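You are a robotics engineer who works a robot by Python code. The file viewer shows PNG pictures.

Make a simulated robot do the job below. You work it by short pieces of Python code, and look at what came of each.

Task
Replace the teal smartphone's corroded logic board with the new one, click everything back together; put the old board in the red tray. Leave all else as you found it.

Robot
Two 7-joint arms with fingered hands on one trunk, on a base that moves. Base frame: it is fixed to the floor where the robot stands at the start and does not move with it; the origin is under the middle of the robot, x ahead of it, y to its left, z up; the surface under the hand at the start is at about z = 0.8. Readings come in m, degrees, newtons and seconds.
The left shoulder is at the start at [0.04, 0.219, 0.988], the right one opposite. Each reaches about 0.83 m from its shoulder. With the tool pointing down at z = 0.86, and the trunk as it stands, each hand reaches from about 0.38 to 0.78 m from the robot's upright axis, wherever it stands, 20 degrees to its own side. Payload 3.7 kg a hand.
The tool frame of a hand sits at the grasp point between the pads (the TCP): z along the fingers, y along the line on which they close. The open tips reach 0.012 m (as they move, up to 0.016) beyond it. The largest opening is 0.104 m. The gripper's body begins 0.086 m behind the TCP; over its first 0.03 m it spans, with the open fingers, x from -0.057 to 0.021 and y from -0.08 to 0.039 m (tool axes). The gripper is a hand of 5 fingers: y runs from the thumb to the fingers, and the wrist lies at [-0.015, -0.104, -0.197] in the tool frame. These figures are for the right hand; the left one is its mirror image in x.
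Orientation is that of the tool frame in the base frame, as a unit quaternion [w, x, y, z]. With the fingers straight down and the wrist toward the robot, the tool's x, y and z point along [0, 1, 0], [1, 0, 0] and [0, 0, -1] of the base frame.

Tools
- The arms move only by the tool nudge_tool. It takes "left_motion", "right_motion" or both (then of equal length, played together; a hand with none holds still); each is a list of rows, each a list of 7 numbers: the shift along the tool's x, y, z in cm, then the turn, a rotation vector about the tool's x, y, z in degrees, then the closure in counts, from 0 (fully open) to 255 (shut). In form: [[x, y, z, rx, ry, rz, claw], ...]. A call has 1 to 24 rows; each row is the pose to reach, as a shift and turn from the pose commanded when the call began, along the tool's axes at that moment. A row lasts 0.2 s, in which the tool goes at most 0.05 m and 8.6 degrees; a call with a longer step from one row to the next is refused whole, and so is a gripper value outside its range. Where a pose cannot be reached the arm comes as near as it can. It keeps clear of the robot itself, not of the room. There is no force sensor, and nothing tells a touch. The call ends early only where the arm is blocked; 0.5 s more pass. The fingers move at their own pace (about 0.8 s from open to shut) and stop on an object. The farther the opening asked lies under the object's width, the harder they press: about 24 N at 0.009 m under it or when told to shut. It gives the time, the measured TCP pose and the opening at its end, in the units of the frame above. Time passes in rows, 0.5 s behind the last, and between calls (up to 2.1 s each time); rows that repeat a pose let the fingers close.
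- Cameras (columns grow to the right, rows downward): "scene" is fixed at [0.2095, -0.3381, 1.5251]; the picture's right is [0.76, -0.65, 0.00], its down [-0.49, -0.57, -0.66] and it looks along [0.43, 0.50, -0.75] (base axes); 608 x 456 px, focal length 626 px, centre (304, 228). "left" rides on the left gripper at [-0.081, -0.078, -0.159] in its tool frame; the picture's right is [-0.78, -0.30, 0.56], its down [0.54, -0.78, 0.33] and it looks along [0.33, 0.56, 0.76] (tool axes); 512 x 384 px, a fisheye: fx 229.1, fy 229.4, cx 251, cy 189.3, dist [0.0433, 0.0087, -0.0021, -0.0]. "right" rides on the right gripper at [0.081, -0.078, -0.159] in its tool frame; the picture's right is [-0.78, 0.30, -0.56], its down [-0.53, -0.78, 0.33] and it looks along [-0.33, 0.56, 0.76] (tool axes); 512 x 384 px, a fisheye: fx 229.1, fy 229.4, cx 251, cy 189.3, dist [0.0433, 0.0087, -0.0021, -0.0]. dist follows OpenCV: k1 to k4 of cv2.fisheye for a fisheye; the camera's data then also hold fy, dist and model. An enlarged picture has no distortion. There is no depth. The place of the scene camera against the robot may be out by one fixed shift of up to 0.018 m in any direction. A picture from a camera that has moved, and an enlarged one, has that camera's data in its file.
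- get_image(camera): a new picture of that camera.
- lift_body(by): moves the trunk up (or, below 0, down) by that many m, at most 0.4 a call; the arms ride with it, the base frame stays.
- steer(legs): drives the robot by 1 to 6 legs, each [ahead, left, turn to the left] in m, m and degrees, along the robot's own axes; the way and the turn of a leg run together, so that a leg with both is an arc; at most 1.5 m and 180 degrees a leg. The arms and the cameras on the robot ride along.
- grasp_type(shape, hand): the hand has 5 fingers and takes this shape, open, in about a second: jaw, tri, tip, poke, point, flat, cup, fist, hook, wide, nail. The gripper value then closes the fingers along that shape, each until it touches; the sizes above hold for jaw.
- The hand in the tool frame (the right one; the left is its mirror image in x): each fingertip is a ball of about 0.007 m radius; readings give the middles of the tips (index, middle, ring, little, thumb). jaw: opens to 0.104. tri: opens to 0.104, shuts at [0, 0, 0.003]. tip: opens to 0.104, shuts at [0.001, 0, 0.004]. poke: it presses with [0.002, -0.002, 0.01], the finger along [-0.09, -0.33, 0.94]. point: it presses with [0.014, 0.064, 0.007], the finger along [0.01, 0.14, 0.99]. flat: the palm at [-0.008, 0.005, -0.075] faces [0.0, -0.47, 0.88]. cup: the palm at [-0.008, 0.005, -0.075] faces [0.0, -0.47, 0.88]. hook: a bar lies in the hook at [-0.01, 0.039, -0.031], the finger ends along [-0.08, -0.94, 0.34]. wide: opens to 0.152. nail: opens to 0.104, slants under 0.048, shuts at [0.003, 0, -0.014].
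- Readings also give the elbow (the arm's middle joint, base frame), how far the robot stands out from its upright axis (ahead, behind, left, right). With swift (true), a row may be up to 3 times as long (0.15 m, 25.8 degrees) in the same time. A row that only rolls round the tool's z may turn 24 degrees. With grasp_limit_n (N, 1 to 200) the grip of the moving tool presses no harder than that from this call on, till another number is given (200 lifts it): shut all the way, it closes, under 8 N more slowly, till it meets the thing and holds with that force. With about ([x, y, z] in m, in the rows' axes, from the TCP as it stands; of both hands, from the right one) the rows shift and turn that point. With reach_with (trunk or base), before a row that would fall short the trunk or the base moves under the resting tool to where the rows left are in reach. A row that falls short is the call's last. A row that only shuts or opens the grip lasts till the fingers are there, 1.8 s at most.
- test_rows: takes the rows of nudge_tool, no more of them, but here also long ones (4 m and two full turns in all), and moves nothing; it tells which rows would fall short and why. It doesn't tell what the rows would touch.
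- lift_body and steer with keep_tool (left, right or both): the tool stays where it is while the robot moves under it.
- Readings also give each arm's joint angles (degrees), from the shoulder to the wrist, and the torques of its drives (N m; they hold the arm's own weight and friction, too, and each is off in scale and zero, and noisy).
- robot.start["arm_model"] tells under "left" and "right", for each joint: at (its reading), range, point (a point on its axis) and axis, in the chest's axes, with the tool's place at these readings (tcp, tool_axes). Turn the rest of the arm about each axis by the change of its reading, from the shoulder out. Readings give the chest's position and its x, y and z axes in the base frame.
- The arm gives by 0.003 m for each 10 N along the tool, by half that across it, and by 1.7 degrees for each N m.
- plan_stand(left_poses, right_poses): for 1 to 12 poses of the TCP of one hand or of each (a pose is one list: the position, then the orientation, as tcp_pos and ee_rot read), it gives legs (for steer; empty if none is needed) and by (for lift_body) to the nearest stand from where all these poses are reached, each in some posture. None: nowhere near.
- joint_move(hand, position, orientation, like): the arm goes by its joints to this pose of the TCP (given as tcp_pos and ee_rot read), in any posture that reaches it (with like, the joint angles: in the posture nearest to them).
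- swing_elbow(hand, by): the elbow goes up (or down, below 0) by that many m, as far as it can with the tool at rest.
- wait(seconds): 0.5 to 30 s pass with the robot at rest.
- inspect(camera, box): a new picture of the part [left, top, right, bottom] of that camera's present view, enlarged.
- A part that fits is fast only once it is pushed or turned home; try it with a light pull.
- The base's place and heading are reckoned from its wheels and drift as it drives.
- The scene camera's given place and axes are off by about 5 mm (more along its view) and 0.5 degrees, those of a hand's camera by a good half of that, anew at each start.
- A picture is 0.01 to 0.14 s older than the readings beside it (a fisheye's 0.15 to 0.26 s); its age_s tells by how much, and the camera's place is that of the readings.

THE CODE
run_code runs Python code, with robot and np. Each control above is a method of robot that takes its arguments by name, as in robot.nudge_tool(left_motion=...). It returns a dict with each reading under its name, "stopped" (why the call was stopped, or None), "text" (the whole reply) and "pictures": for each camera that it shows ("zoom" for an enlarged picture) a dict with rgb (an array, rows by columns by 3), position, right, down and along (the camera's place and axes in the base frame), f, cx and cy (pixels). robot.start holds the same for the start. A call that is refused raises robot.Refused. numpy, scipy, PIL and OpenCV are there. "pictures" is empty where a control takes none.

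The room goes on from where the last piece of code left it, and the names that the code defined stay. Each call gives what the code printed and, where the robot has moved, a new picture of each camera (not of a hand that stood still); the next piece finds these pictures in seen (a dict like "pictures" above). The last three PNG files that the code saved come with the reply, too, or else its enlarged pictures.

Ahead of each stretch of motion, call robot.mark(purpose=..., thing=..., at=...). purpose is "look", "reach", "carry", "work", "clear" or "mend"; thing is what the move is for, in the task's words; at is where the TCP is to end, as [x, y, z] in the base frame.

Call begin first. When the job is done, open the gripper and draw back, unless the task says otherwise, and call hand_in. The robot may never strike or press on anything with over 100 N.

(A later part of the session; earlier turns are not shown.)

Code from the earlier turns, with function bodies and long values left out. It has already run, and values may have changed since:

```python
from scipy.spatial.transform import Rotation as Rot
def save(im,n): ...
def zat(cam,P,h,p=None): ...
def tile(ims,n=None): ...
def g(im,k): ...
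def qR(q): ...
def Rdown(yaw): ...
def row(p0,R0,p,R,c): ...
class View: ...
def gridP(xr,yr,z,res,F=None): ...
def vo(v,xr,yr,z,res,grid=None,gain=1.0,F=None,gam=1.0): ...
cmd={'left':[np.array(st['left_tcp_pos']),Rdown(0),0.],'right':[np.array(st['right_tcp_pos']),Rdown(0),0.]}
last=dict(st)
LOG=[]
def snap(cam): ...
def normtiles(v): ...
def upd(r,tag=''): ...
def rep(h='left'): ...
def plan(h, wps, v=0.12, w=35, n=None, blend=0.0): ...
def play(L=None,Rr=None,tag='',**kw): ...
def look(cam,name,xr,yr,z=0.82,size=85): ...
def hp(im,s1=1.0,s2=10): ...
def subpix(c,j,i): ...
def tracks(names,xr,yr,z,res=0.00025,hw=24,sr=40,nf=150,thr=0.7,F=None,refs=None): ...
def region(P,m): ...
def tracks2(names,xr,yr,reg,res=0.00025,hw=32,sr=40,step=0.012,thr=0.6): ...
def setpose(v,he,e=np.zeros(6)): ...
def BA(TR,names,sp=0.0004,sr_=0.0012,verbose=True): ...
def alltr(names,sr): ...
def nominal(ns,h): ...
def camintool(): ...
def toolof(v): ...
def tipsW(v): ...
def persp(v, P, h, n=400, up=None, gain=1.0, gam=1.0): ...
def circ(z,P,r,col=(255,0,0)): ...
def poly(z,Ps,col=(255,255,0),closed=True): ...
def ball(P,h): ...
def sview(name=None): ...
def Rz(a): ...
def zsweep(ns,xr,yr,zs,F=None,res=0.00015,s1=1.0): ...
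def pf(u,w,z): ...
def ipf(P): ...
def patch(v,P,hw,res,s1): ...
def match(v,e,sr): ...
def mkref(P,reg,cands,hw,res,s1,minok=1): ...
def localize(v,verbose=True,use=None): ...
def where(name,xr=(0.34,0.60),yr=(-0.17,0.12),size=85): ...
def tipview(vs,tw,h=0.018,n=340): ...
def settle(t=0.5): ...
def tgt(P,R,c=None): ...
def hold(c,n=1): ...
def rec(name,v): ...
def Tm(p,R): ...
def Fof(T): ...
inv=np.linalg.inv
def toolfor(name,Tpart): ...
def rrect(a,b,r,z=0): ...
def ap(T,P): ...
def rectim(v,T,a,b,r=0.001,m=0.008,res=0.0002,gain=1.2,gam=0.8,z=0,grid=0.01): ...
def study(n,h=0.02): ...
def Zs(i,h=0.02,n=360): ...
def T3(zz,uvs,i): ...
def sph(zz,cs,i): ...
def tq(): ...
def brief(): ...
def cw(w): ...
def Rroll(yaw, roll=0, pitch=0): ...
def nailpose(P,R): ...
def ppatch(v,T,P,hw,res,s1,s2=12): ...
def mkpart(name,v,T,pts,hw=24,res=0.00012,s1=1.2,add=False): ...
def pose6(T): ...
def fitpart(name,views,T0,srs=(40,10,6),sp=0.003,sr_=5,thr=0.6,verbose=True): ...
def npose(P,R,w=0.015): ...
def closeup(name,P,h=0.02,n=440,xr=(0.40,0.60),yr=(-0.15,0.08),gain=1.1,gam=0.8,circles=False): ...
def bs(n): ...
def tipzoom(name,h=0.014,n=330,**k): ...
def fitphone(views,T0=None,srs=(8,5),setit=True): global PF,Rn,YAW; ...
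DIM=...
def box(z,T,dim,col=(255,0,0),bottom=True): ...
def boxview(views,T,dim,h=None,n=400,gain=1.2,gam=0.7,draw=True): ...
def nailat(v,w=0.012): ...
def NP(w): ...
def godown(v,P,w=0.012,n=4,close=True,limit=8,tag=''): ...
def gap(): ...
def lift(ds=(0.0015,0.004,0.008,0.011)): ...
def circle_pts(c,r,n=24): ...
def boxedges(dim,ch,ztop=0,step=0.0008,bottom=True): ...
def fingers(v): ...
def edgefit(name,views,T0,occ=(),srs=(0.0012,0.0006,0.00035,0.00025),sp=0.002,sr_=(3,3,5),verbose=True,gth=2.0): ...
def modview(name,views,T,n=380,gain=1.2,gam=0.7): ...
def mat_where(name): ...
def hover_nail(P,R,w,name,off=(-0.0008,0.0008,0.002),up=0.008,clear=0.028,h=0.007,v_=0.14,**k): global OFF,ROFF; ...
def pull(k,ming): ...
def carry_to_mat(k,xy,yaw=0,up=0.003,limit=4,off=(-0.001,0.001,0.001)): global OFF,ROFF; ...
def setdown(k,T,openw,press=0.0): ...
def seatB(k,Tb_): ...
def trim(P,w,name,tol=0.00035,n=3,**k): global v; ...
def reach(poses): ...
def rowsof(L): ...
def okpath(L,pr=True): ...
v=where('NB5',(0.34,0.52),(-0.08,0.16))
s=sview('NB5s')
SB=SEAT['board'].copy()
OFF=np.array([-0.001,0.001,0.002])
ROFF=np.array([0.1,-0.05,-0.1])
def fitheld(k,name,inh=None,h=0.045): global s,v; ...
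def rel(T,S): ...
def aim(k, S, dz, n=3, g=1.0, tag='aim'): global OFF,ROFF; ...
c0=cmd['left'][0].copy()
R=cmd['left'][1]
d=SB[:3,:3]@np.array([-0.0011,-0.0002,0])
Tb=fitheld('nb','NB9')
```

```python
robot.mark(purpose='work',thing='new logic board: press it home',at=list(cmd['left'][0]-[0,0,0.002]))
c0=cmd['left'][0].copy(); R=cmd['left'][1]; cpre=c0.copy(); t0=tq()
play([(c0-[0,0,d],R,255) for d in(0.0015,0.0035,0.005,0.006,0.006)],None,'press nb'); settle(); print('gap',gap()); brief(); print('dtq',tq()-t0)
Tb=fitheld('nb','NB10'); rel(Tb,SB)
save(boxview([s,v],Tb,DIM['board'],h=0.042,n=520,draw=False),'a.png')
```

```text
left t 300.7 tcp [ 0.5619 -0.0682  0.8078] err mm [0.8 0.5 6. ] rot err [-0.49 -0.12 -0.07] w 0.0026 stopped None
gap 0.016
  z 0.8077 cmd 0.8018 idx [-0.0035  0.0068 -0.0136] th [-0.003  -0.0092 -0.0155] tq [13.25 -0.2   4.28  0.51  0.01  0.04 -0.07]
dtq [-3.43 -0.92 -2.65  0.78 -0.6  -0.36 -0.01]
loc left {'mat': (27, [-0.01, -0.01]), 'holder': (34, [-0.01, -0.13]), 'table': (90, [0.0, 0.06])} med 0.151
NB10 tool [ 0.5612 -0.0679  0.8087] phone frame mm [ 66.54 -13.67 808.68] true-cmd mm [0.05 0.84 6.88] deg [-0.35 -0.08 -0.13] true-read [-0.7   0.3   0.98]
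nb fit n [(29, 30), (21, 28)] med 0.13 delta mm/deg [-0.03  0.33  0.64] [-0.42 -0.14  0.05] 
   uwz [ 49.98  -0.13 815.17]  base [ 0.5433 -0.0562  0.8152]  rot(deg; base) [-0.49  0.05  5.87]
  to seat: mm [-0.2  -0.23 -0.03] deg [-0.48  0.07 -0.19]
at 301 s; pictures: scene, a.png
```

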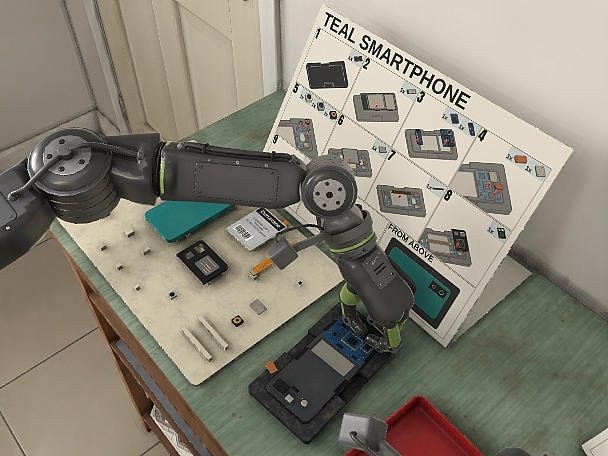

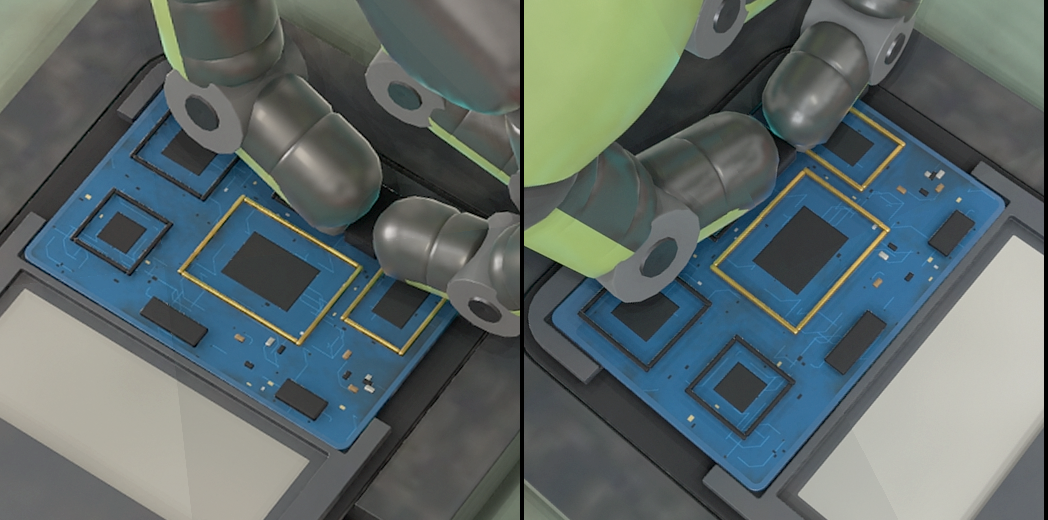

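```python
AM=robot.start['arm_model']['left']
def jac(rd):
    q=np.radians(np.array(rd['left_joint angles'])-np.array(AM['at'])); T=np.eye(4); A=[];Pp_=[]
    for a,p_,qi in zip(AM['axis'],AM['point'],q):
        a=np.array(a);p_=np.array(p_); A.append(T[:3,:3]@a); Pp_.append(ap(T,p_)); Rj=Rot.from_rotvec(a*qi).as_matrix(); T=T@Tm(p_-Rj@p_,Rj)
    tcp=ap(T,np.array(AM['tcp'])); return np.array([np.cross(a,tcp-p_) for a,p_ in zip(A,Pp_)])
def force(t0):
    J=jac(last); F=np.linalg.lstsq(J,-(tq()-t0),rcond=None)[0]; Fz=-(J[:,2]@(tq()-t0))/(J[:,2]@J[:,2]); print('  F on hand',np.round(F,1),'Fz only',round(Fz,1)); return Fz
force(t0); print(np.round(jac(last)[:,2],2))
robot.mark(purpose='work',thing='new logic board: light pull to check it',at=list(cpre+[0,0,0.004]))
play([(cpre+[0,0,d],R,255) for d in(-0.003,0,0.0015,0.003)],None,'pull check nb',grasp_limit_n=3); settle(); print('gap',gap()); brief(); force(t0)
Tb=fitheld('nb','NB11'); rel(Tb,SB); print('nail above board',(nailat(v,0.008)[2]-0.8155)*1000)
save(boxview([s,v],Tb,DIM['board'],h=0.042,n=520,draw=False),'a.png')
```

```text
F on hand [0.3 0.6 7.1] Fz only 7.1
[ 0.52  0.04  0.33 -0.08  0.09  0.05  0.01]
left t 302.4 tcp [ 0.5616 -0.0685  0.8117] err mm [0.5 0.2 0.9] rot err [-0.05  0.14 -0.09] w 0.0004 stopped None
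gap 0.0168
  z 0.8118 cmd 0.8108 idx [-0.0044  0.0078 -0.0137] th [-0.0024 -0.009  -0.0151] tq [17.86  0.91  7.47 -0.45  0.59  0.58 -0.11]
  F on hand [-0.3 -0.1 -2. ] Fz only -2.1
loc left {'mat': (31, [0.01, -0.01]), 'holder': (34, [-0.0, -0.13]), 'table': (92, [-0.0, 0.04])} med 0.135
NB11 tool [ 0.5608 -0.0674  0.8132] phone frame mm [ 66.15 -13.13 813.2 ] true-cmd mm [-0.4   1.33  2.41] deg [-0.08  0.09 -0.25] true-read [-0.95  0.99  1.4 ]
nb fit n [(29, 30), (24, 28)] med 0.127 delta mm/deg [ 0.57 -0.82 -2.  ] [ 2.38 -3.47  0.29] 
   uwz [ 50.19  -0.42 817.8 ]  base [ 0.5435 -0.0565  0.8178]  rot(deg; base) [ 2.34 -3.14  6.04]
  to seat: mm [ 0.01 -0.52  2.6 ] deg [ 2.17 -3.26 -0.02]
nail above board 5.21300761574417
at 303 s; pictures: scene, left, a.png
```

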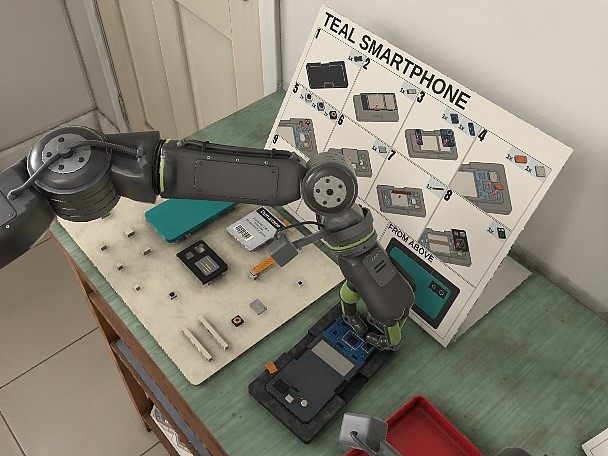

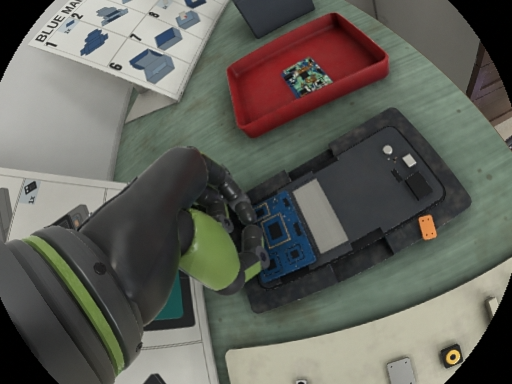

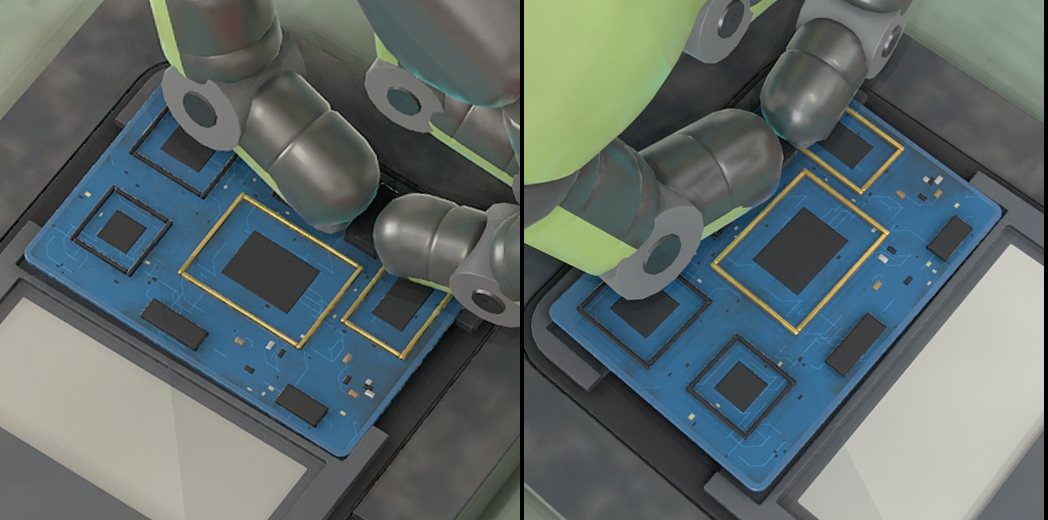

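```python
robot.mark(purpose='work',thing='new logic board: press it home again',at=list(cpre))
d=np.array([-0.0003,0.0002,0])
play([(cpre+d+[0,0,z],R,255) for z in(0.0015,0.0,-0.001)],None,'reseat nb',grasp_limit_n=5); settle(); print('gap',gap()); brief(); force(t0)
Tb=fitheld('nb','NB12'); D=rel(Tb,SB)
if D[2,3]<0.0005 and abs(D[0,3])<0.0006 and abs(D[1,3])<0.0006:
    c0=cmd['left'][0].copy()
    play([(c0-[0,0,z],R,255) for z in(0.003,0.007,0.010,0.012,0.012)],None,'press nb'); settle(); print('gap',gap()); brief(); force(t0)
    Tb=fitheld('nb','NB13'); rel(Tb,SB)
save(boxview([s,v],Tb,DIM['board'],h=0.042,n=520,draw=False),'a.png')
```

```text
left t 303.7 tcp [ 0.5611 -0.0677  0.8101] err mm [0.3 0.8 3.3] rot err [-0.15  0.01  0.14] w 0.0004 stopped None
gap 0.0168
  z 0.8099 cmd 0.8068 idx [-0.0044  0.0078 -0.0137] th [-0.0024 -0.009  -0.0151] tq [16.23 -0.24  7.1  -0.15  0.66  0.38 -0.12]
  F on hand [-0.2  1.7  0.9] Fz only 0.6
loc left {'mat': (29, [-0.0, 0.01]), 'holder': (34, [-0.0, -0.13]), 'table': (92, [0.0, 0.04])} med 0.159
NB12 tool [ 0.5602 -0.0671  0.8103] phone frame mm [ 65.64 -12.77 810.25] true-cmd mm [-0.64  1.44  3.46] deg [-0.08  0.03 -0.17] true-read [-0.89  0.9   0.35]
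nb fit n [(28, 30), (23, 28)] med 0.117 delta mm/deg [ 0.13 -0.1   0.36] [-2.55  3.29  0.14] 
   uwz [ 49.78  -0.19 815.2 ]  base [ 0.5431 -0.0563  0.8152]  rot(deg; base) [-0.39 -0.05  6.26]
  to seat: mm [-0.4  -0.29  0.  ] deg [-0.39 -0.03  0.2 ]
left t 305.3 tcp [ 0.5607 -0.0684  0.8082] err mm [-0.1  0.1 13.4] rot err [-0.59 -0.25  0.05] w 0.0037 stopped None
gap 0.0183
  z 0.8082 cmd 0.7948 idx [-0.0035  0.0081 -0.0135] th [-0.0032 -0.0102 -0.0152] tq [ 8.75 -1.46  1.88  1.06 -0.49 -0.21 -0.11]
  F on hand [-0.4  2.7 15.9] Fz only 15.4
loc left {'mat': (25, [-0.03, -0.02]), 'holder': (34, [-0.03, -0.09]), 'table': (90, [0.01, 0.04])} med 0.147
NB13 tool [ 0.5605 -0.068   0.8082] phone frame mm [ 65.86 -13.67 808.21] true-cmd mm [-0.33  0.57 13.42] deg [-0.58 -0.25 -0.08] true-read [-0.18  0.53  0.01]
nb fit n [(29, 31), (22, 27)] med 0.119 delta mm/deg [-0.09  0.8   2.1 ] [ 0.51  0.35 -0.13] 
   uwz [ 49.84  -0.24 815.07]  base [ 0.5432 -0.0563  0.8151]  rot(deg; base) [-0.41  0.07  6.22]
  to seat: mm [-0.34 -0.34 -0.13] deg [-0.4   0.09  0.16]
at 306 s; pictures: scene, left, a.png
```

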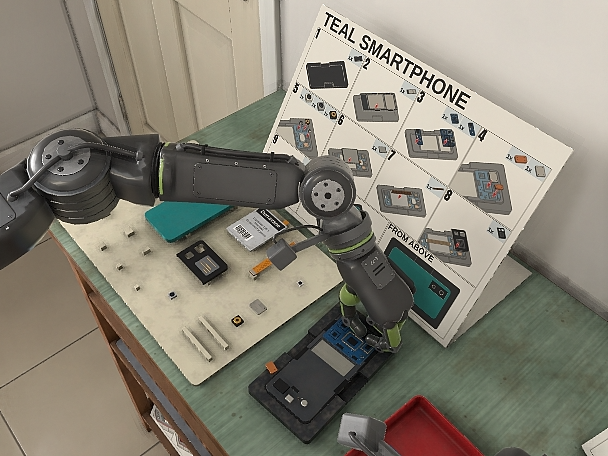

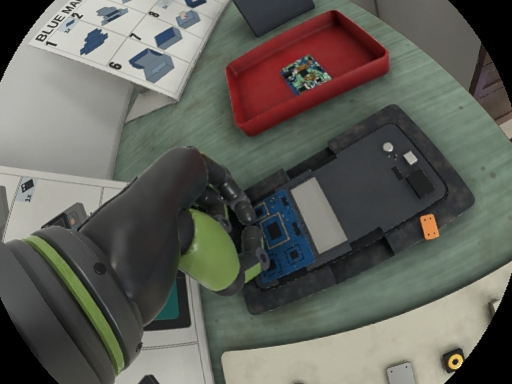

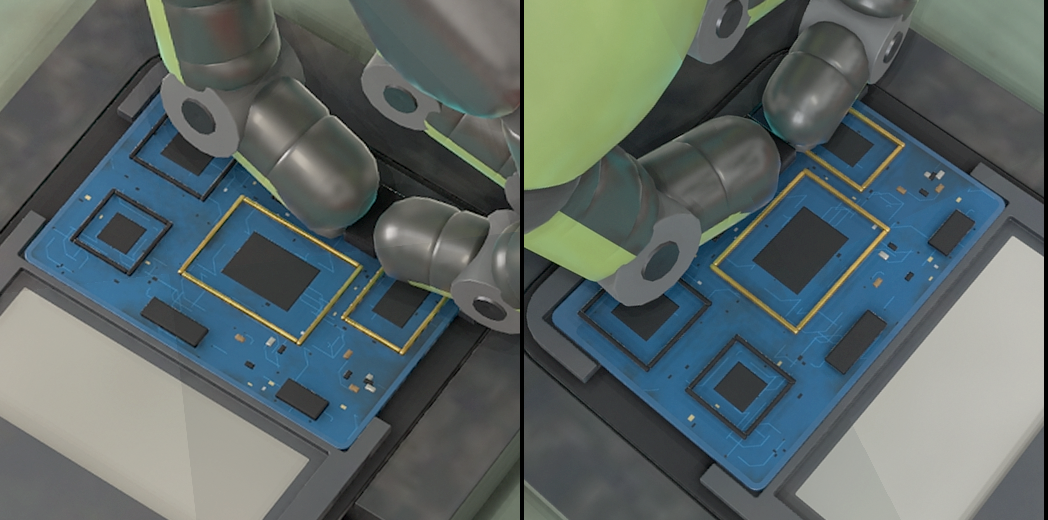

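```python
robot.mark(purpose='work',thing='new logic board: light pull to check it',at=list(cpre+[0,0,0.004]))
cb=cpre+d
play([(cb+[0,0,z],R,255) for z in(-0.008,-0.003,0.0,0.0018)],None,'pull check nb',grasp_limit_n=3); settle(); print('gap',gap()); brief(); force(t0)
Tb=fitheld('nb','NB14'); rel(Tb,SB); print('nail above board',(nailat(v,0.008)[2]-0.8155)*1000); fitphone([s,v],setit=False)
save(boxview([s,v],Tb,DIM['board'],h=0.042,n=520,draw=False),'a.png')
```

```text
left t 307.4 tcp [ 0.5602 -0.0681  0.8115] err mm [-0.6  0.4  1.9] rot err [-0.17  0.13 -0.2 ] w 0.0007 stopped None
gap 0.0197
  z 0.8115 cmd 0.8096 idx [-0.0045  0.009  -0.0127] th [-0.0014 -0.0107 -0.0148] tq [17.49  0.52  7.57 -0.55  0.77  0.36 -0.03]
  F on hand [-0.1  0.4 -1.6] Fz only -1.7
loc left {'mat': (30, [-0.03, -0.02]), 'holder': (34, [0.01, -0.13]), 'table': (92, [-0.0, 0.03])} med 0.139
NB14 tool [ 0.56   -0.0669  0.8115] phone frame mm [ 65.43 -12.56 811.48] true-cmd mm [-0.87  1.63  1.88] deg [-0.07  0.09 -0.22] true-read [-0.22  1.29 -0.02]
nb fit n [(29, 30), (23, 28)] med 0.122 delta mm/deg [ 0.3  -0.38 -1.7 ] [ 1.39 -1.72  0.2 ] 
   uwz [ 49.77   0.47 816.84]  base [ 0.543  -0.0556  0.8168]  rot(deg; base) [ 1.6  -1.27  6.27]
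  to seat: mm [-0.41  0.37  1.64] deg [ 1.53 -1.35  0.21]
nail above board 3.4904996621838436
phone moved mm [ 0.05 -0.03] deg 0.04 per view [(11, [-0.01, -0.12]), (22, [0.03, 0.05])] med 0.14
at 308 s; pictures: scene, left, a.png
```

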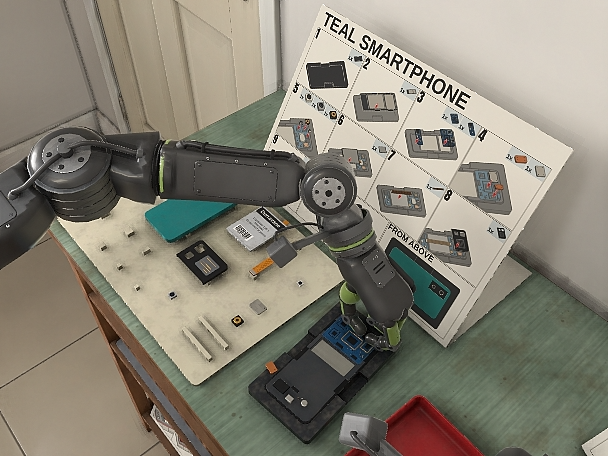

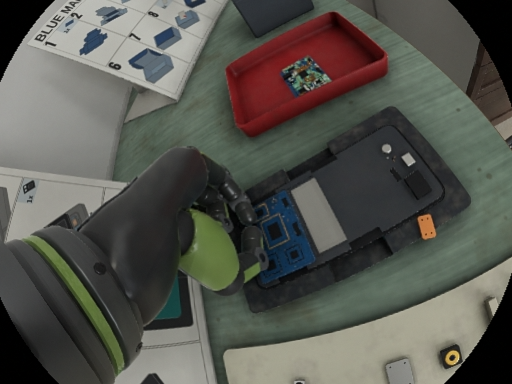

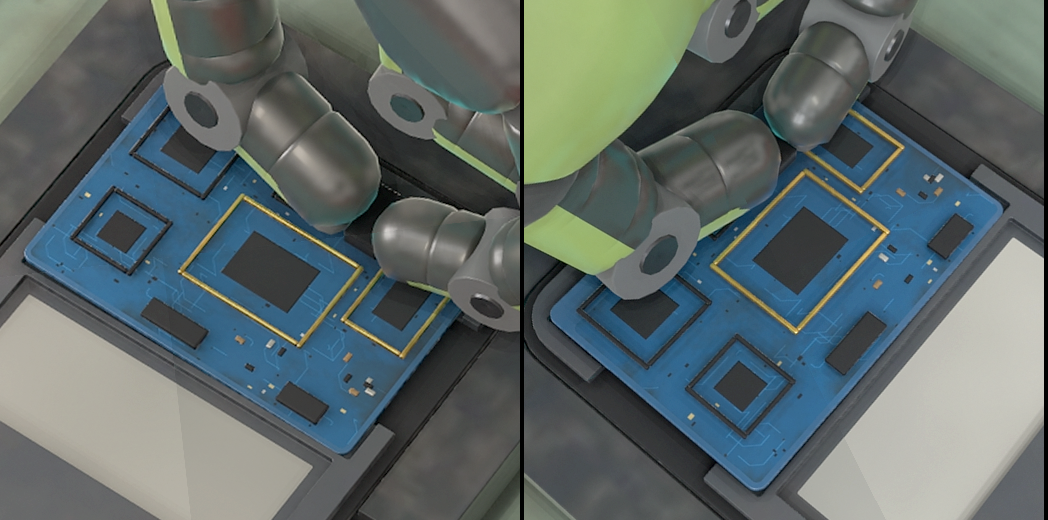

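```python
prev=None
for i,(tag,r,c) in enumerate(LOG):
    if 'left_joint torques' not in r or 'left_joint angles' not in r: continue
    t=np.array(r['left_joint torques']); ft=np.array(r['left_fingertips'])
    if prev is not None and tag!='wait':
        J=jac(r); dp=np.array(r['left_tcp_pos'])-np.array(prev['left_tcp_pos'])
        Fz=-(J[:,2]@(t-np.array(prev['left_joint torques'])))/(J[:,2]@J[:,2])
        print(i,round(r['time_s']),tag[:22],'z%.1f'%(r['left_tcp_pos'][2]*1000-800),'e%.1f'%((r['left_tcp_pos'][2]-c['left'][0][2])*1000),'dF%.1f'%Fz if np.linalg.norm(dp)<0.02 else '','g%.1f'%((ft[0,1]-ft[4,1])*1000))
    prev=r
```

```text
1 4 w1 z131.4 e1.4  g117.6
2 6 w2 z75.2 e0.2  g117.6
3 8 c1 z39.6 e-0.4  g98.3
4 8  z39.8 e-0.2 dF-0.5 g98.3
5 11 grip cover z21.9 e0.0 dF-0.7 g84.4
6 12 pull cover z34.7 e0.8 dF1.0 g83.7
7 17 carry cover z27.9 e-2.0  g83.7
9 19 set cover z21.5 e-0.5 dF0.4 g102.4
10 23 to bracket z36.4 e1.0  g96.5
12 25 grip bracket z24.7 e3.2 dF3.2 g82.1
13 27 pull bracket z36.0 e0.5 dF-3.0 g39.2
14 29 up z48.7 e1.2 dF-1.2 g87.7
15 30  z48.8 e1.3 dF1.1 g116.4
16 32 nail 79 z48.8 e1.3 dF0.3 g93.3
18 34 down bracket z23.5 e3.1  g93.3
20 35 grip bracket 2 z24.4 e4.0 dF-1.3 g79.2
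21 36 unload z24.3 e1.4 dF-3.6 g81.1
23 37 pull z26.6 e1.7 dF-0.2 g79.0
24 38 pull z29.0 e2.1 dF1.8 g74.9
25 41 up z44.6 e1.7 dF-1.8 g60.8
27 45 turn z23.0 e0.9  g60.7
29 48 nail bracket z11.9 e3.8 dF2.8 g55.1
30 49 pull bracket z22.8 e0.7 dF-2.8 g37.4
31 54 turn back z48.5 e1.5  g98.1
33 57 grip loose bracket z24.1 e1.6  g74.2
34 59 lift bracket z38.0 e1.5 dF-3.3 g75.5
35 62 carry bracket z27.9 e0.4  g75.7
37 64 set bracket z20.5 e1.6 dF0.1 g75.7
38 65 release bracket z36.2 e-0.7 dF1.0 g87.1
39 68 to flex z22.9 e2.4  g35.9
41 70 nail flex z10.4 e1.7 dF1.9 g21.8
42 71 pull flex z22.7 e0.0 dF-2.2 g13.0
44 74 nail flex z10.6 e4.8 dF6.2 g25.1
45 76 nail flex more z7.1 e1.3 dF-4.8 g11.9
46 78 to plug z12.7 e0.3  g32.7
48 80 grip plug z8.2 e0.5 dF1.1 g22.9
49 82 pull flex z19.9 e1.2 dF-2.4 g22.1
51 85 carry flex z13.0 e2.0  g22.1
53 88 set flex z6.0 e1.8 dF0.1 g36.3
54 91 to battery z23.5 e1.5  g70.7
56 93 grip battery z13.6 e1.7 dF1.3 g66.8
57 95 regrip battery z13.8 e2.2 dF1.6 g67.9
58 96 pull battery z24.9 e1.3 dF-3.4 g56.9
60 116 lower battery z17.9 e2.3 dF3.2 g72.7
61 117 up z25.0 e0.4 dF-2.7 g73.1
63 123 grip battery z11.6 e-0.6 dF-1.9 g33.2
64 140 open z18.1 e1.9 dF0.9 g73.1
65 141 down z15.7 e3.7 dF4.1 g73.1
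67 146 grip battery z12.1 e0.9 dF-4.5 g33.3
68 163 down z14.3 e3.1 dF3.8 g70.7
70 164 grip battery z14.3 e3.1 dF-1.2 g66.6
71 166 lift battery z24.7 e1.5 dF-2.3 g67.5
73 170 carry battery z18.9 e0.4  g67.5
75 172 set battery z30.1 e1.1 dF0.9 g73.1
76 175 to camB z16.2 e1.8  g26.7
78 178  z9.1 e1.7 dF4.3 g20.0
79 180 lift z17.8 e-0.6 dF-3.7 g20.0
81 183 carry camB z2.4 e-0.3  g11.9
83 185 up z72.9 e0.2  g27.3
85 188 to flipped z8.2 e1.9  g27.3
87 190  z-0.7 e1.8 dF0.5 g20.4
88 191 lift z6.2 e0.7 dF-0.5 g21.4
89 195 turn over z15.5 e2.1  g21.4
91 198 stand z9.8 e0.6 dF0.5 g34.8
93 201 upright z17.2 e0.9 dF-10.4 g11.2
95 203 behind z-2.2 e-0.9 dF2.2 g10.4
96 205 tip over z18.3 e3.2  g10.4
98 208 to CA1 z14.4 e-0.8  g27.6
100 211  z10.3 e0.7 dF-0.2 g23.6
101 212 lift z19.8 e0.2 dF-0.3 g24.2
102 214 carry camA z3.6 e-0.5  g24.2
104 217 set camA z-0.5 e-0.6 dF1.0 g31.3
105 220 to SB1 z15.4 e0.8  g31.0
107 223  z8.5 e1.2 dF1.8 g27.0
108 224 lift z17.4 e0.1 dF-1.2 g12.6
109 225 ease z17.3 e0.0 dF0.1 g24.0
111 229 turn back z34.1 e1.0  g38.2
113 231 over shA z13.8 e0.4  g35.3
115 232  z11.3 e1.9 dF1.1 g35.4
117 233 trim z10.6 e2.8 dF0.0 g35.4
119 234 trim z10.1 e2.7 dF1.2 g35.8
121 236 grip shA z8.8 e1.4 dF1.5 g33.0
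122 237 lift z13.0 e0.6 dF-2.4 g33.0
123 239 carry shA z4.1 e0.9  g33.0
125 241 set shA z-0.4 e2.3 dF1.5 g39.1
126 245 to CC1 z14.5 e0.3  g25.4
128 246  z9.1 e1.2 dF0.8 g25.4
130 248 trim z9.2 e1.3 dF0.9 g25.4
132 249 grip camC z9.0 e1.1 dF0.4 g17.8
133 250 lift z14.9 e2.0 dF-0.8 g17.8
134 252 carry camC z2.5 e0.1  g17.8
136 254 set camC z-0.7 e1.3 dF-0.4 g26.3
137 258 to OB1 z15.1 e0.8  g22.2
139 259  z8.6 e0.3 dF-0.0 g22.2
141 261 grip ear z9.3 e1.0 dF1.8 g17.4
142 262 lift z20.0 e1.7 dF-1.5 g17.1
144 264 carry ob z56.7 e2.4  g16.7
146 267 carry ob z1.4 e1.1  g16.7
148 269 release ob z0.0 e-0.3 dF0.6 g25.7
149 272 to shB z-1.7 e-0.5  g25.6
151 273 down shB z-6.6 e1.0 dF0.1 g25.6
153 275 pinch shB z-7.0 e1.7 dF1.7 g20.9
154 276 lift z10.5 e1.2 dF-2.0 g19.8
156 282 turn shB over z23.9 e3.0  g10.4
158 286 to new board z15.1 e1.6  g22.0
160 287 down nb z8.8 e2.1 dF1.2 g22.0
162 289 pinch nb z8.0 e1.8 dF0.4 g19.3
164 290 lift z9.2 e1.8 dF-1.2 g19.3
166 292 lift nb z27.2 e1.8 dF0.3 g19.3
168 295 carry nb z13.7 e1.5  g17.2
170 297 aim z10.3 e-0.1 dF0.8 g17.2
172 298 seat nb z10.1 e2.0 dF3.0 g16.1
174 299 seat nb z8.2 e0.4 dF-0.7 g16.9
176 301 press nb z7.8 e6.0 dF7.6 g16.0
178 302 pull check nb z11.7 e0.9 dF-9.4 g16.9
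180 304 reseat nb z10.1 e3.3 dF3.3 g16.8
182 305 press nb z8.2 e13.4 dF15.7 g18.3
184 307 pull check nb z11.5 e1.9 dF-17.9 g19.7
at 308 s; pictures: none, as the robot has not moved
```

```python
for nm in('NB6','NB7','NB9','NB10','NB11','NB12','NB13','NB14'): pass
robot.mark(purpose='work',thing='new logic board: lift it clear and press it home again',at=list(cb))
play([(cb+[0,0,z],R,255) for z in(0.004,0.008,0.011,0.011,0.008,0.004,0.0022)],None,'clear nb',grasp_limit_n=5); settle(); print('gap',gap()); brief(); t0=tq()
Tb=fitheld('nb','NB15'); rel(Tb,SB); print('nail in board',ap(inv(Tb),nailat(v,0.008))*1000)
save(boxview([s,v],Tb,DIM['board'],h=0.042,n=520,draw=False),'a.png')
```

```text
left t 309.6 tcp [ 0.5599 -0.0689  0.8123] err mm [-0.9 -0.4  2.3] rot err [-0.17  0.13 -0.2 ] w 0.0007 stopped None
gap 0.0167
  z 0.8124 cmd 0.81 idx [-0.0037  0.0069 -0.0129] th [-0.0016 -0.0098 -0.0151] tq [17.61  1.08  7.16 -0.41  0.58  0.48 -0.11]
loc left {'mat': (30, [-0.02, 0.0]), 'holder': (34, [0.02, -0.11]), 'table': (92, [0.01, 0.02])} med 0.14
NB15 tool [ 0.5601 -0.0678  0.8121] phone frame mm [ 65.47 -13.5  812.13] true-cmd mm [-0.73  0.7   2.14] deg [-0.08  0.12 -0.24] true-read [ 0.32  1.06 -0.27]
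nb fit n [(28, 29), (22, 27)] med 0.123 delta mm/deg [0.4  0.81 0.3 ] [ 0.19  0.49 -3.16] 
   uwz [ 50.21   0.33 817.83]  base [ 0.5435 -0.0557  0.8178]  rot(deg; base) [ 1.79 -0.7   3.11]
  to seat: mm [0.03 0.23 2.63] deg [ 1.75 -0.79 -2.95]
nail in board [ 12.817  -13.3812   2.0632]
at 310 s; pictures: scene, a.png
```

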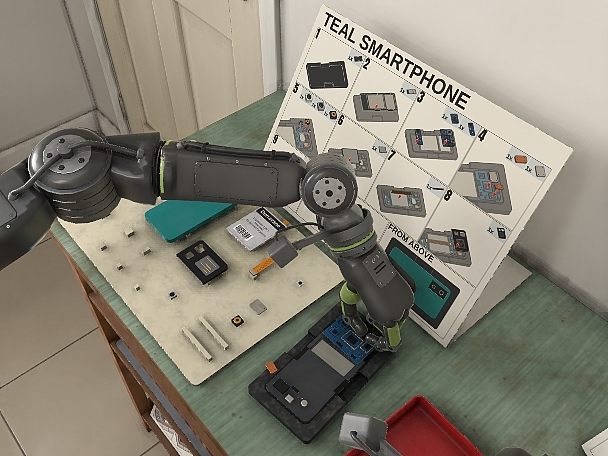

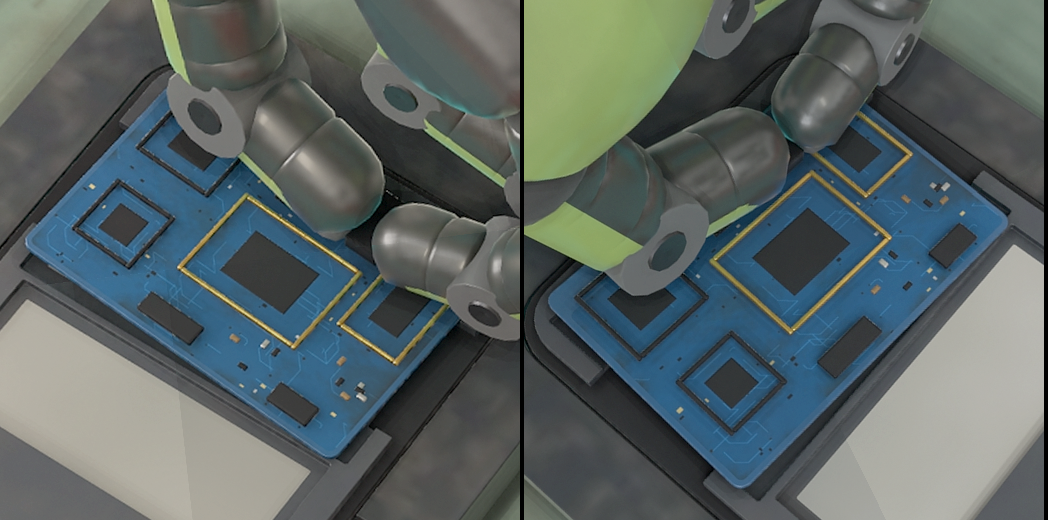

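```python
SB[:3,3]=pf(0.05005,0.0,0.8152)
aim('nb',SB,0.003); settle(); print('gap',gap())
Tb=fitheld('nb','NB16'); rel(Tb,SB)
save(boxview([s,v],Tb,DIM['board'],h=0.042,n=520,draw=False),'a.png')
```

```text
left t 310.9 tcp [ 0.5612 -0.0683  0.8119] err mm [-0.1 -0.1  1.3] rot err [ 0.25  0.11 -0.33] w 0.0007 stopped None
gap 0.0167
loc left {'mat': (27, [0.01, 0.01]), 'holder': (34, [-0.01, -0.13]), 'table': (94, [-0.0, 0.02])} med 0.14
NB16 tool [ 0.5592 -0.0675  0.8124] phone frame mm [ 64.62 -13.04 812.43] true-cmd mm [-2.06  0.71  1.87] deg [0.25 0.18 0.05] true-read [ 0.42  0.32 -0.27]
nb fit n [(29, 30), (24, 27)] med 0.103 delta mm/deg [ 0.02  0.16 -0.16] [ 0.34 -1.34 -0.14] 
   uwz [ 48.69   0.2  817.86]  base [ 0.542  -0.056   0.8179]  rot(deg; base) [ 0.74 -1.28  6.2 ]
  to seat: mm [-1.36  0.2   2.66] deg [ 0.67 -1.31  0.14]
at 311 s; pictures: scene, left, a.png
```

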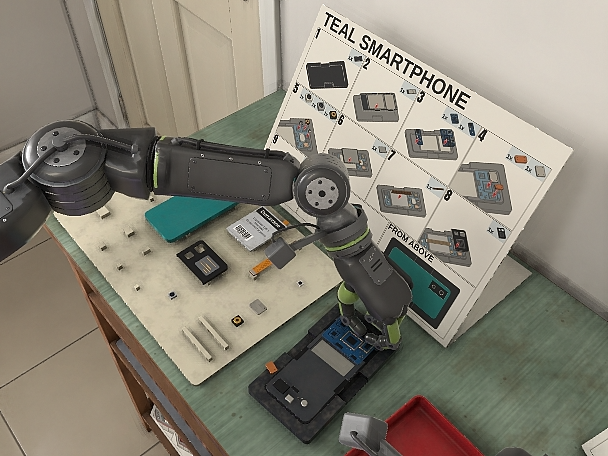

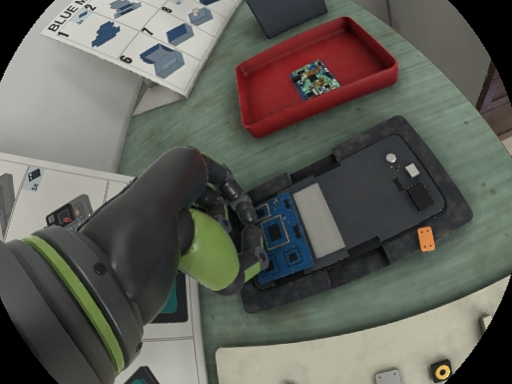

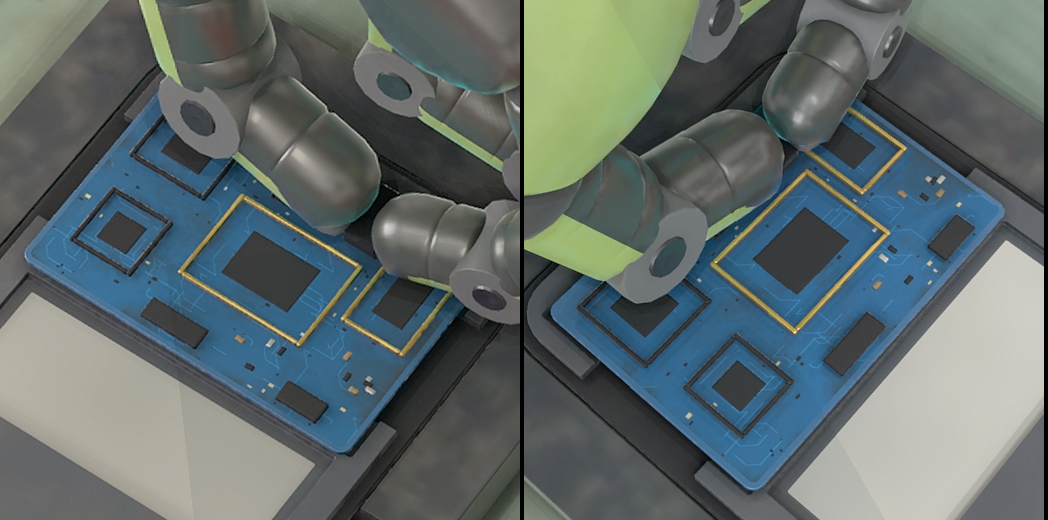

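```python
c0=cmd['left'][0].copy(); R=cmd['left'][1]; d=SB[:3,:3]@np.array([0.0004,-0.0002,0])
play([(c0+d+[0,0,-0.0005],R,255),(c0+d+[0,0,-0.0018],R,255),(c0+d+[0,0,-0.0032],R,255)],None,'seat nb'); settle(); print('gap',gap()); brief()
Tb=fitheld('nb','NB17'); D=rel(Tb,SB)
save(boxview([s,v],Tb,DIM['board'],h=0.042,n=520,draw=False),'a.png')
```

```text
left t 312.3 tcp [ 0.5592 -0.0676  0.809 ] err mm [-2.5  0.7  1.6] rot err [0.27 0.11 0.03] w 0.0012 stopped None
gap 0.0162
  z 0.809 cmd 0.8074 idx [-0.0037  0.0069 -0.0129] th [-0.003  -0.0093 -0.0146] tq [16.86  0.8   7.21 -0.64  0.37  0.39 -0.04]
loc left {'mat': (25, [-0.02, 0.02]), 'holder': (34, [-0.02, -0.15]), 'table': (92, [-0.0, 0.02])} med 0.14
NB17 tool [ 0.5593 -0.0674  0.8098] phone frame mm [ 64.67 -12.93 809.8 ] true-cmd mm [-2.43  0.99  2.44] deg [0.23 0.1  0.03] true-read [0.06 0.24 0.8 ]
nb fit n [(30, 31), (21, 27)] med 0.136 delta mm/deg [-0.14 -0.09  0.58] [-0.94  2.99  0.27] 
   uwz [ 48.59   0.23 815.79]  base [ 0.5419 -0.056   0.8158]  rot(deg; base) [-0.39  1.58  6.46]
  to seat: mm [-1.46  0.23  0.59] deg [-0.3   1.6   0.39]
at 313 s; pictures: scene, a.png
```

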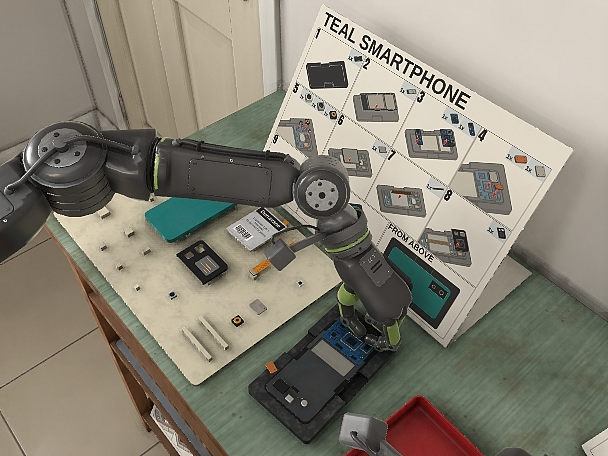

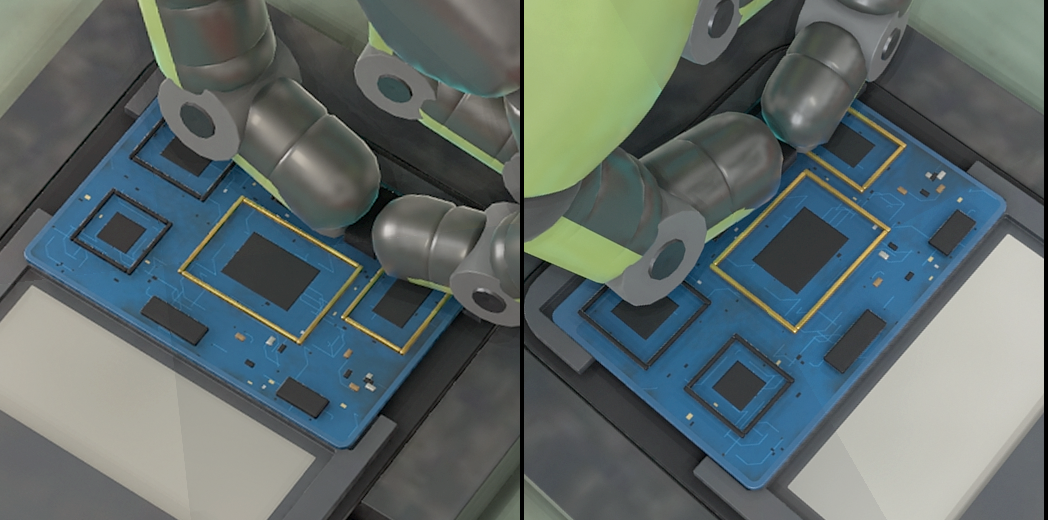

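```python
c0=cmd['left'][0].copy(); d=SB[:3,:3]@np.array([0.0016,-0.0002,0])
play([(c0+d*0.5,R,255),(c0+d,R,255)],None,'seat nb'); settle(); print('gap',gap()); brief()
Tb=fitheld('nb','NB18'); D=rel(Tb,SB)
save(boxview([s,v],Tb,DIM['board'],h=0.042,n=520,draw=False),'a.png')
```

```text
left t 313.6 tcp [ 0.5609 -0.0675  0.8095] err mm [-2.4  0.9  2.1] rot err [0.27 0.11 0.03] w 0.0013 stopped None
gap 0.0162
  z 0.8095 cmd 0.8074 idx [-0.0037  0.0069 -0.0129] th [-0.003  -0.0093 -0.0146] tq [17.77  1.39  6.81 -0.48  0.35  0.7  -0.03]
loc left {'mat': (27, [0.02, 0.03]), 'holder': (34, [0.0, -0.12]), 'table': (91, [0.0, 0.03])} med 0.154
NB18 tool [ 0.5611 -0.0672  0.8096] phone frame mm [ 66.5  -12.94 809.6 ] true-cmd mm [-2.22  1.2   2.24] deg [ 0.25  0.09 -0.  ] true-read [0.18 0.32 0.1 ]
nb fit n [(29, 30), (21, 27)] med 0.108 delta mm/deg [-0.    0.09 -0.42] [-0.1  -1.45 -0.07] 
   uwz [ 50.41   0.31 815.17]  base [ 0.5437 -0.0557  0.8152]  rot(deg; base) [-0.39  0.11  6.36]
  to seat: mm [ 0.36  0.31 -0.03] deg [-0.38  0.13  0.3 ]
at 314 s; pictures: scene, a.png
```

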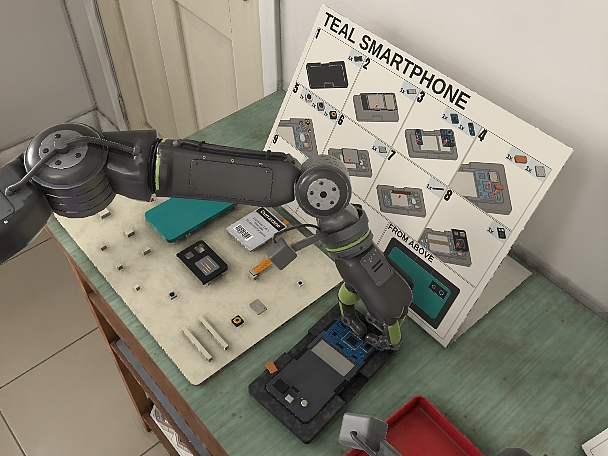

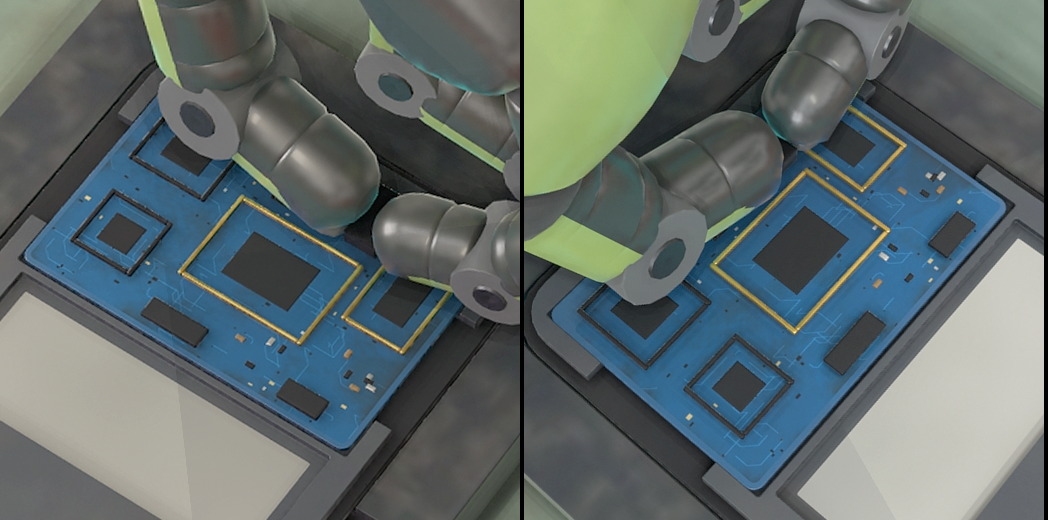

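```python
robot.mark(purpose='work',thing='new logic board: press it home',at=list(cmd['left'][0]))
cb=cmd['left'][0].copy(); t0=tq()
play([(cb-[0,0,z],R,255) for z in(0.003,0.007,0.010,0.010)],None,'press nb',grasp_limit_n=1.5); settle(); print('gap',gap()); brief(); force(t0)
Tb=fitheld('nb','NB19'); rel(Tb,SB)
save(boxview([s,v],Tb,DIM['board'],h=0.042,n=520,draw=False),'a.png')
```

```text
left t 315.3 tcp [ 0.5615 -0.0673  0.8076] err mm [-1.8  1.1 10.2] rot err [-0.16 -0.15  0.17] w 0.0043 stopped None
gap 0.016
  z 0.8076 cmd 0.7974 idx [-0.0038  0.0063 -0.0146] th [-0.0032 -0.0097 -0.0162] tq [10.89  1.01  2.36 -0.36 -0.92  0.44 -0.31]
  F on hand [-2.8  1.3 14. ] Fz only 12.9
loc left {'mat': (26, [-0.04, 0.03]), 'holder': (35, [0.03, -0.15]), 'table': (90, [-0.01, 0.03])} med 0.138
NB19 tool [ 0.5611 -0.0677  0.808 ] phone frame mm [ 66.51 -13.47 807.98] true-cmd mm [-2.16  0.67 10.62] deg [-0.13 -0.15  0.07] true-read [-0.35 -0.41  0.38]
nb fit n [(29, 31), (22, 27)] med 0.114 delta mm/deg [0.08 0.42 1.68] [ 0.41  0.33 -0.06] 
   uwz [ 50.45   0.24 815.08]  base [ 0.5437 -0.0558  0.8151]  rot(deg; base) [-0.39  0.24  6.37]
  to seat: mm [ 0.4   0.24 -0.12] deg [-0.37  0.26  0.31]
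at 316 s; pictures: scene, left, a.png
```

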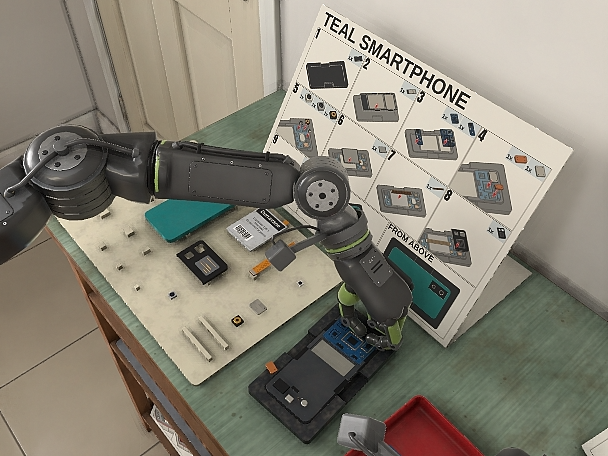

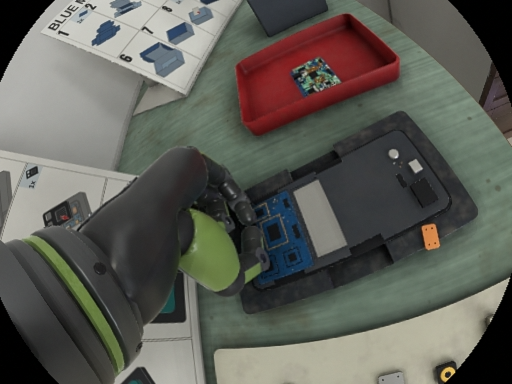

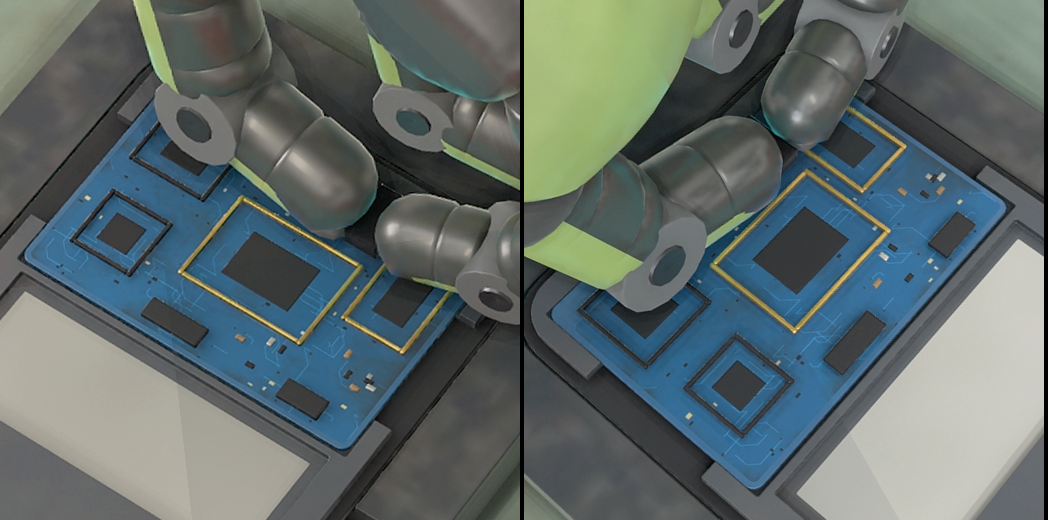

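```python
play([(cb-[0,0,z],R,255) for z in(0.014,0.017,0.017)],None,'press nb',grasp_limit_n=1.5); settle(); print('gap',gap()); brief(); force(t0)
Tb=fitheld('nb','NB20'); rel(Tb,SB); a=boxview([s,v],Tb,DIM['board'],h=0.042,n=420,draw=False)
robot.mark(purpose='work',thing='new logic board: light pull to check it',at=list(cb+[0,0,0.003]))
play([(cb+[0,0,z],R,255) for z in(-0.011,-0.005,-0.0015,0.0003,0.0016)],None,'pull check nb',grasp_limit_n=1.5); settle(); print('gap',gap()); brief(); force(t0)
Tb=fitheld('nb','NB21'); rel(Tb,SB); print('nail in board',ap(inv(Tb),nailat(v,0.008))*1000)
save(tile([a,boxview([s,v],Tb,DIM['board'],h=0.042,n=420,draw=False)],1),'a.png')
```

```text
left t 316.4 tcp [ 0.5617 -0.0677  0.8071] err mm [-1.6  0.7 16.7] rot err [-0.48 -0.3   0.41] w 0.0053 stopped None
gap 0.016800000000000002
  z 0.806 cmd 0.7904 idx [-0.0041  0.0071 -0.0149] th [-0.0032 -0.0097 -0.0162] tq [ 6.22 -0.27 -0.74  0.75 -1.63  0.   -0.31]
  F on hand [-2.3  2.7 23.2] Fz only 22.0
loc left {'mat': (24, [-0.03, -0.0]), 'holder': (35, [0.03, -0.15]), 'table': (89, [0.01, 0.03])} med 0.128
NB20 tool [ 0.5613 -0.0681  0.8074] phone frame mm [ 66.58 -13.86 807.45] true-cmd mm [-2.04  0.3  17.09] deg [-0.37 -0.36  0.18] true-read [-0.84  0.52  1.45]
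nb fit n [(29, 31), (21, 27)] med 0.119 delta mm/deg [-0.04  0.32  0.72] [ 0.27  0.09 -0.09] 
   uwz [ 50.43   0.18 815.15]  base [ 0.5437 -0.0558  0.8151]  rot(deg; base) [-0.37  0.15  6.39]
  to seat: mm [ 0.38  0.18 -0.05] deg [-0.37  0.17  0.33]
left t 318.2 tcp [ 0.5619 -0.0678  0.8089] err mm [-1.4  0.6 -0.1] rot err [0.27 0.12 0.14] w 0.0008 stopped None
gap 0.0164
  z 0.8093 cmd 0.809 idx [-0.0043  0.0065 -0.0134] th [-0.0031 -0.0099 -0.0138] tq [18.27  0.36  7.54 -0.91  0.55  0.49 -0.05]
  F on hand [-0.4  1.7 -0.8] Fz only -1.3
loc left {'mat': (26, [0.01, 0.01]), 'holder': (35, [-0.0, -0.15]), 'table': (92, [0.0, 0.04])} med 0.159
NB21 tool [ 0.561  -0.0674  0.8102] phone frame mm [ 66.37 -13.16 810.18] true-cmd mm [-2.33  0.96  1.22] deg [0.24 0.09 0.02] true-read [-0.73  0.38  0.88]
nb fit n [(29, 31), (25, 28)] med 0.121 delta mm/deg [-0.34 -0.6  -2.69] [-1.14 -0.66  0.3 ] 
   uwz [ 49.95   0.25 815.46]  base [ 0.5432 -0.0558  0.8155]  rot(deg; base) [-0.84 -0.15  6.54]
  to seat: mm [-0.1   0.25  0.26] deg [-0.84 -0.11  0.47]
nail in board [ 13.2383 -13.7946   2.0583]
at 319 s; pictures: scene, left, a.png
```

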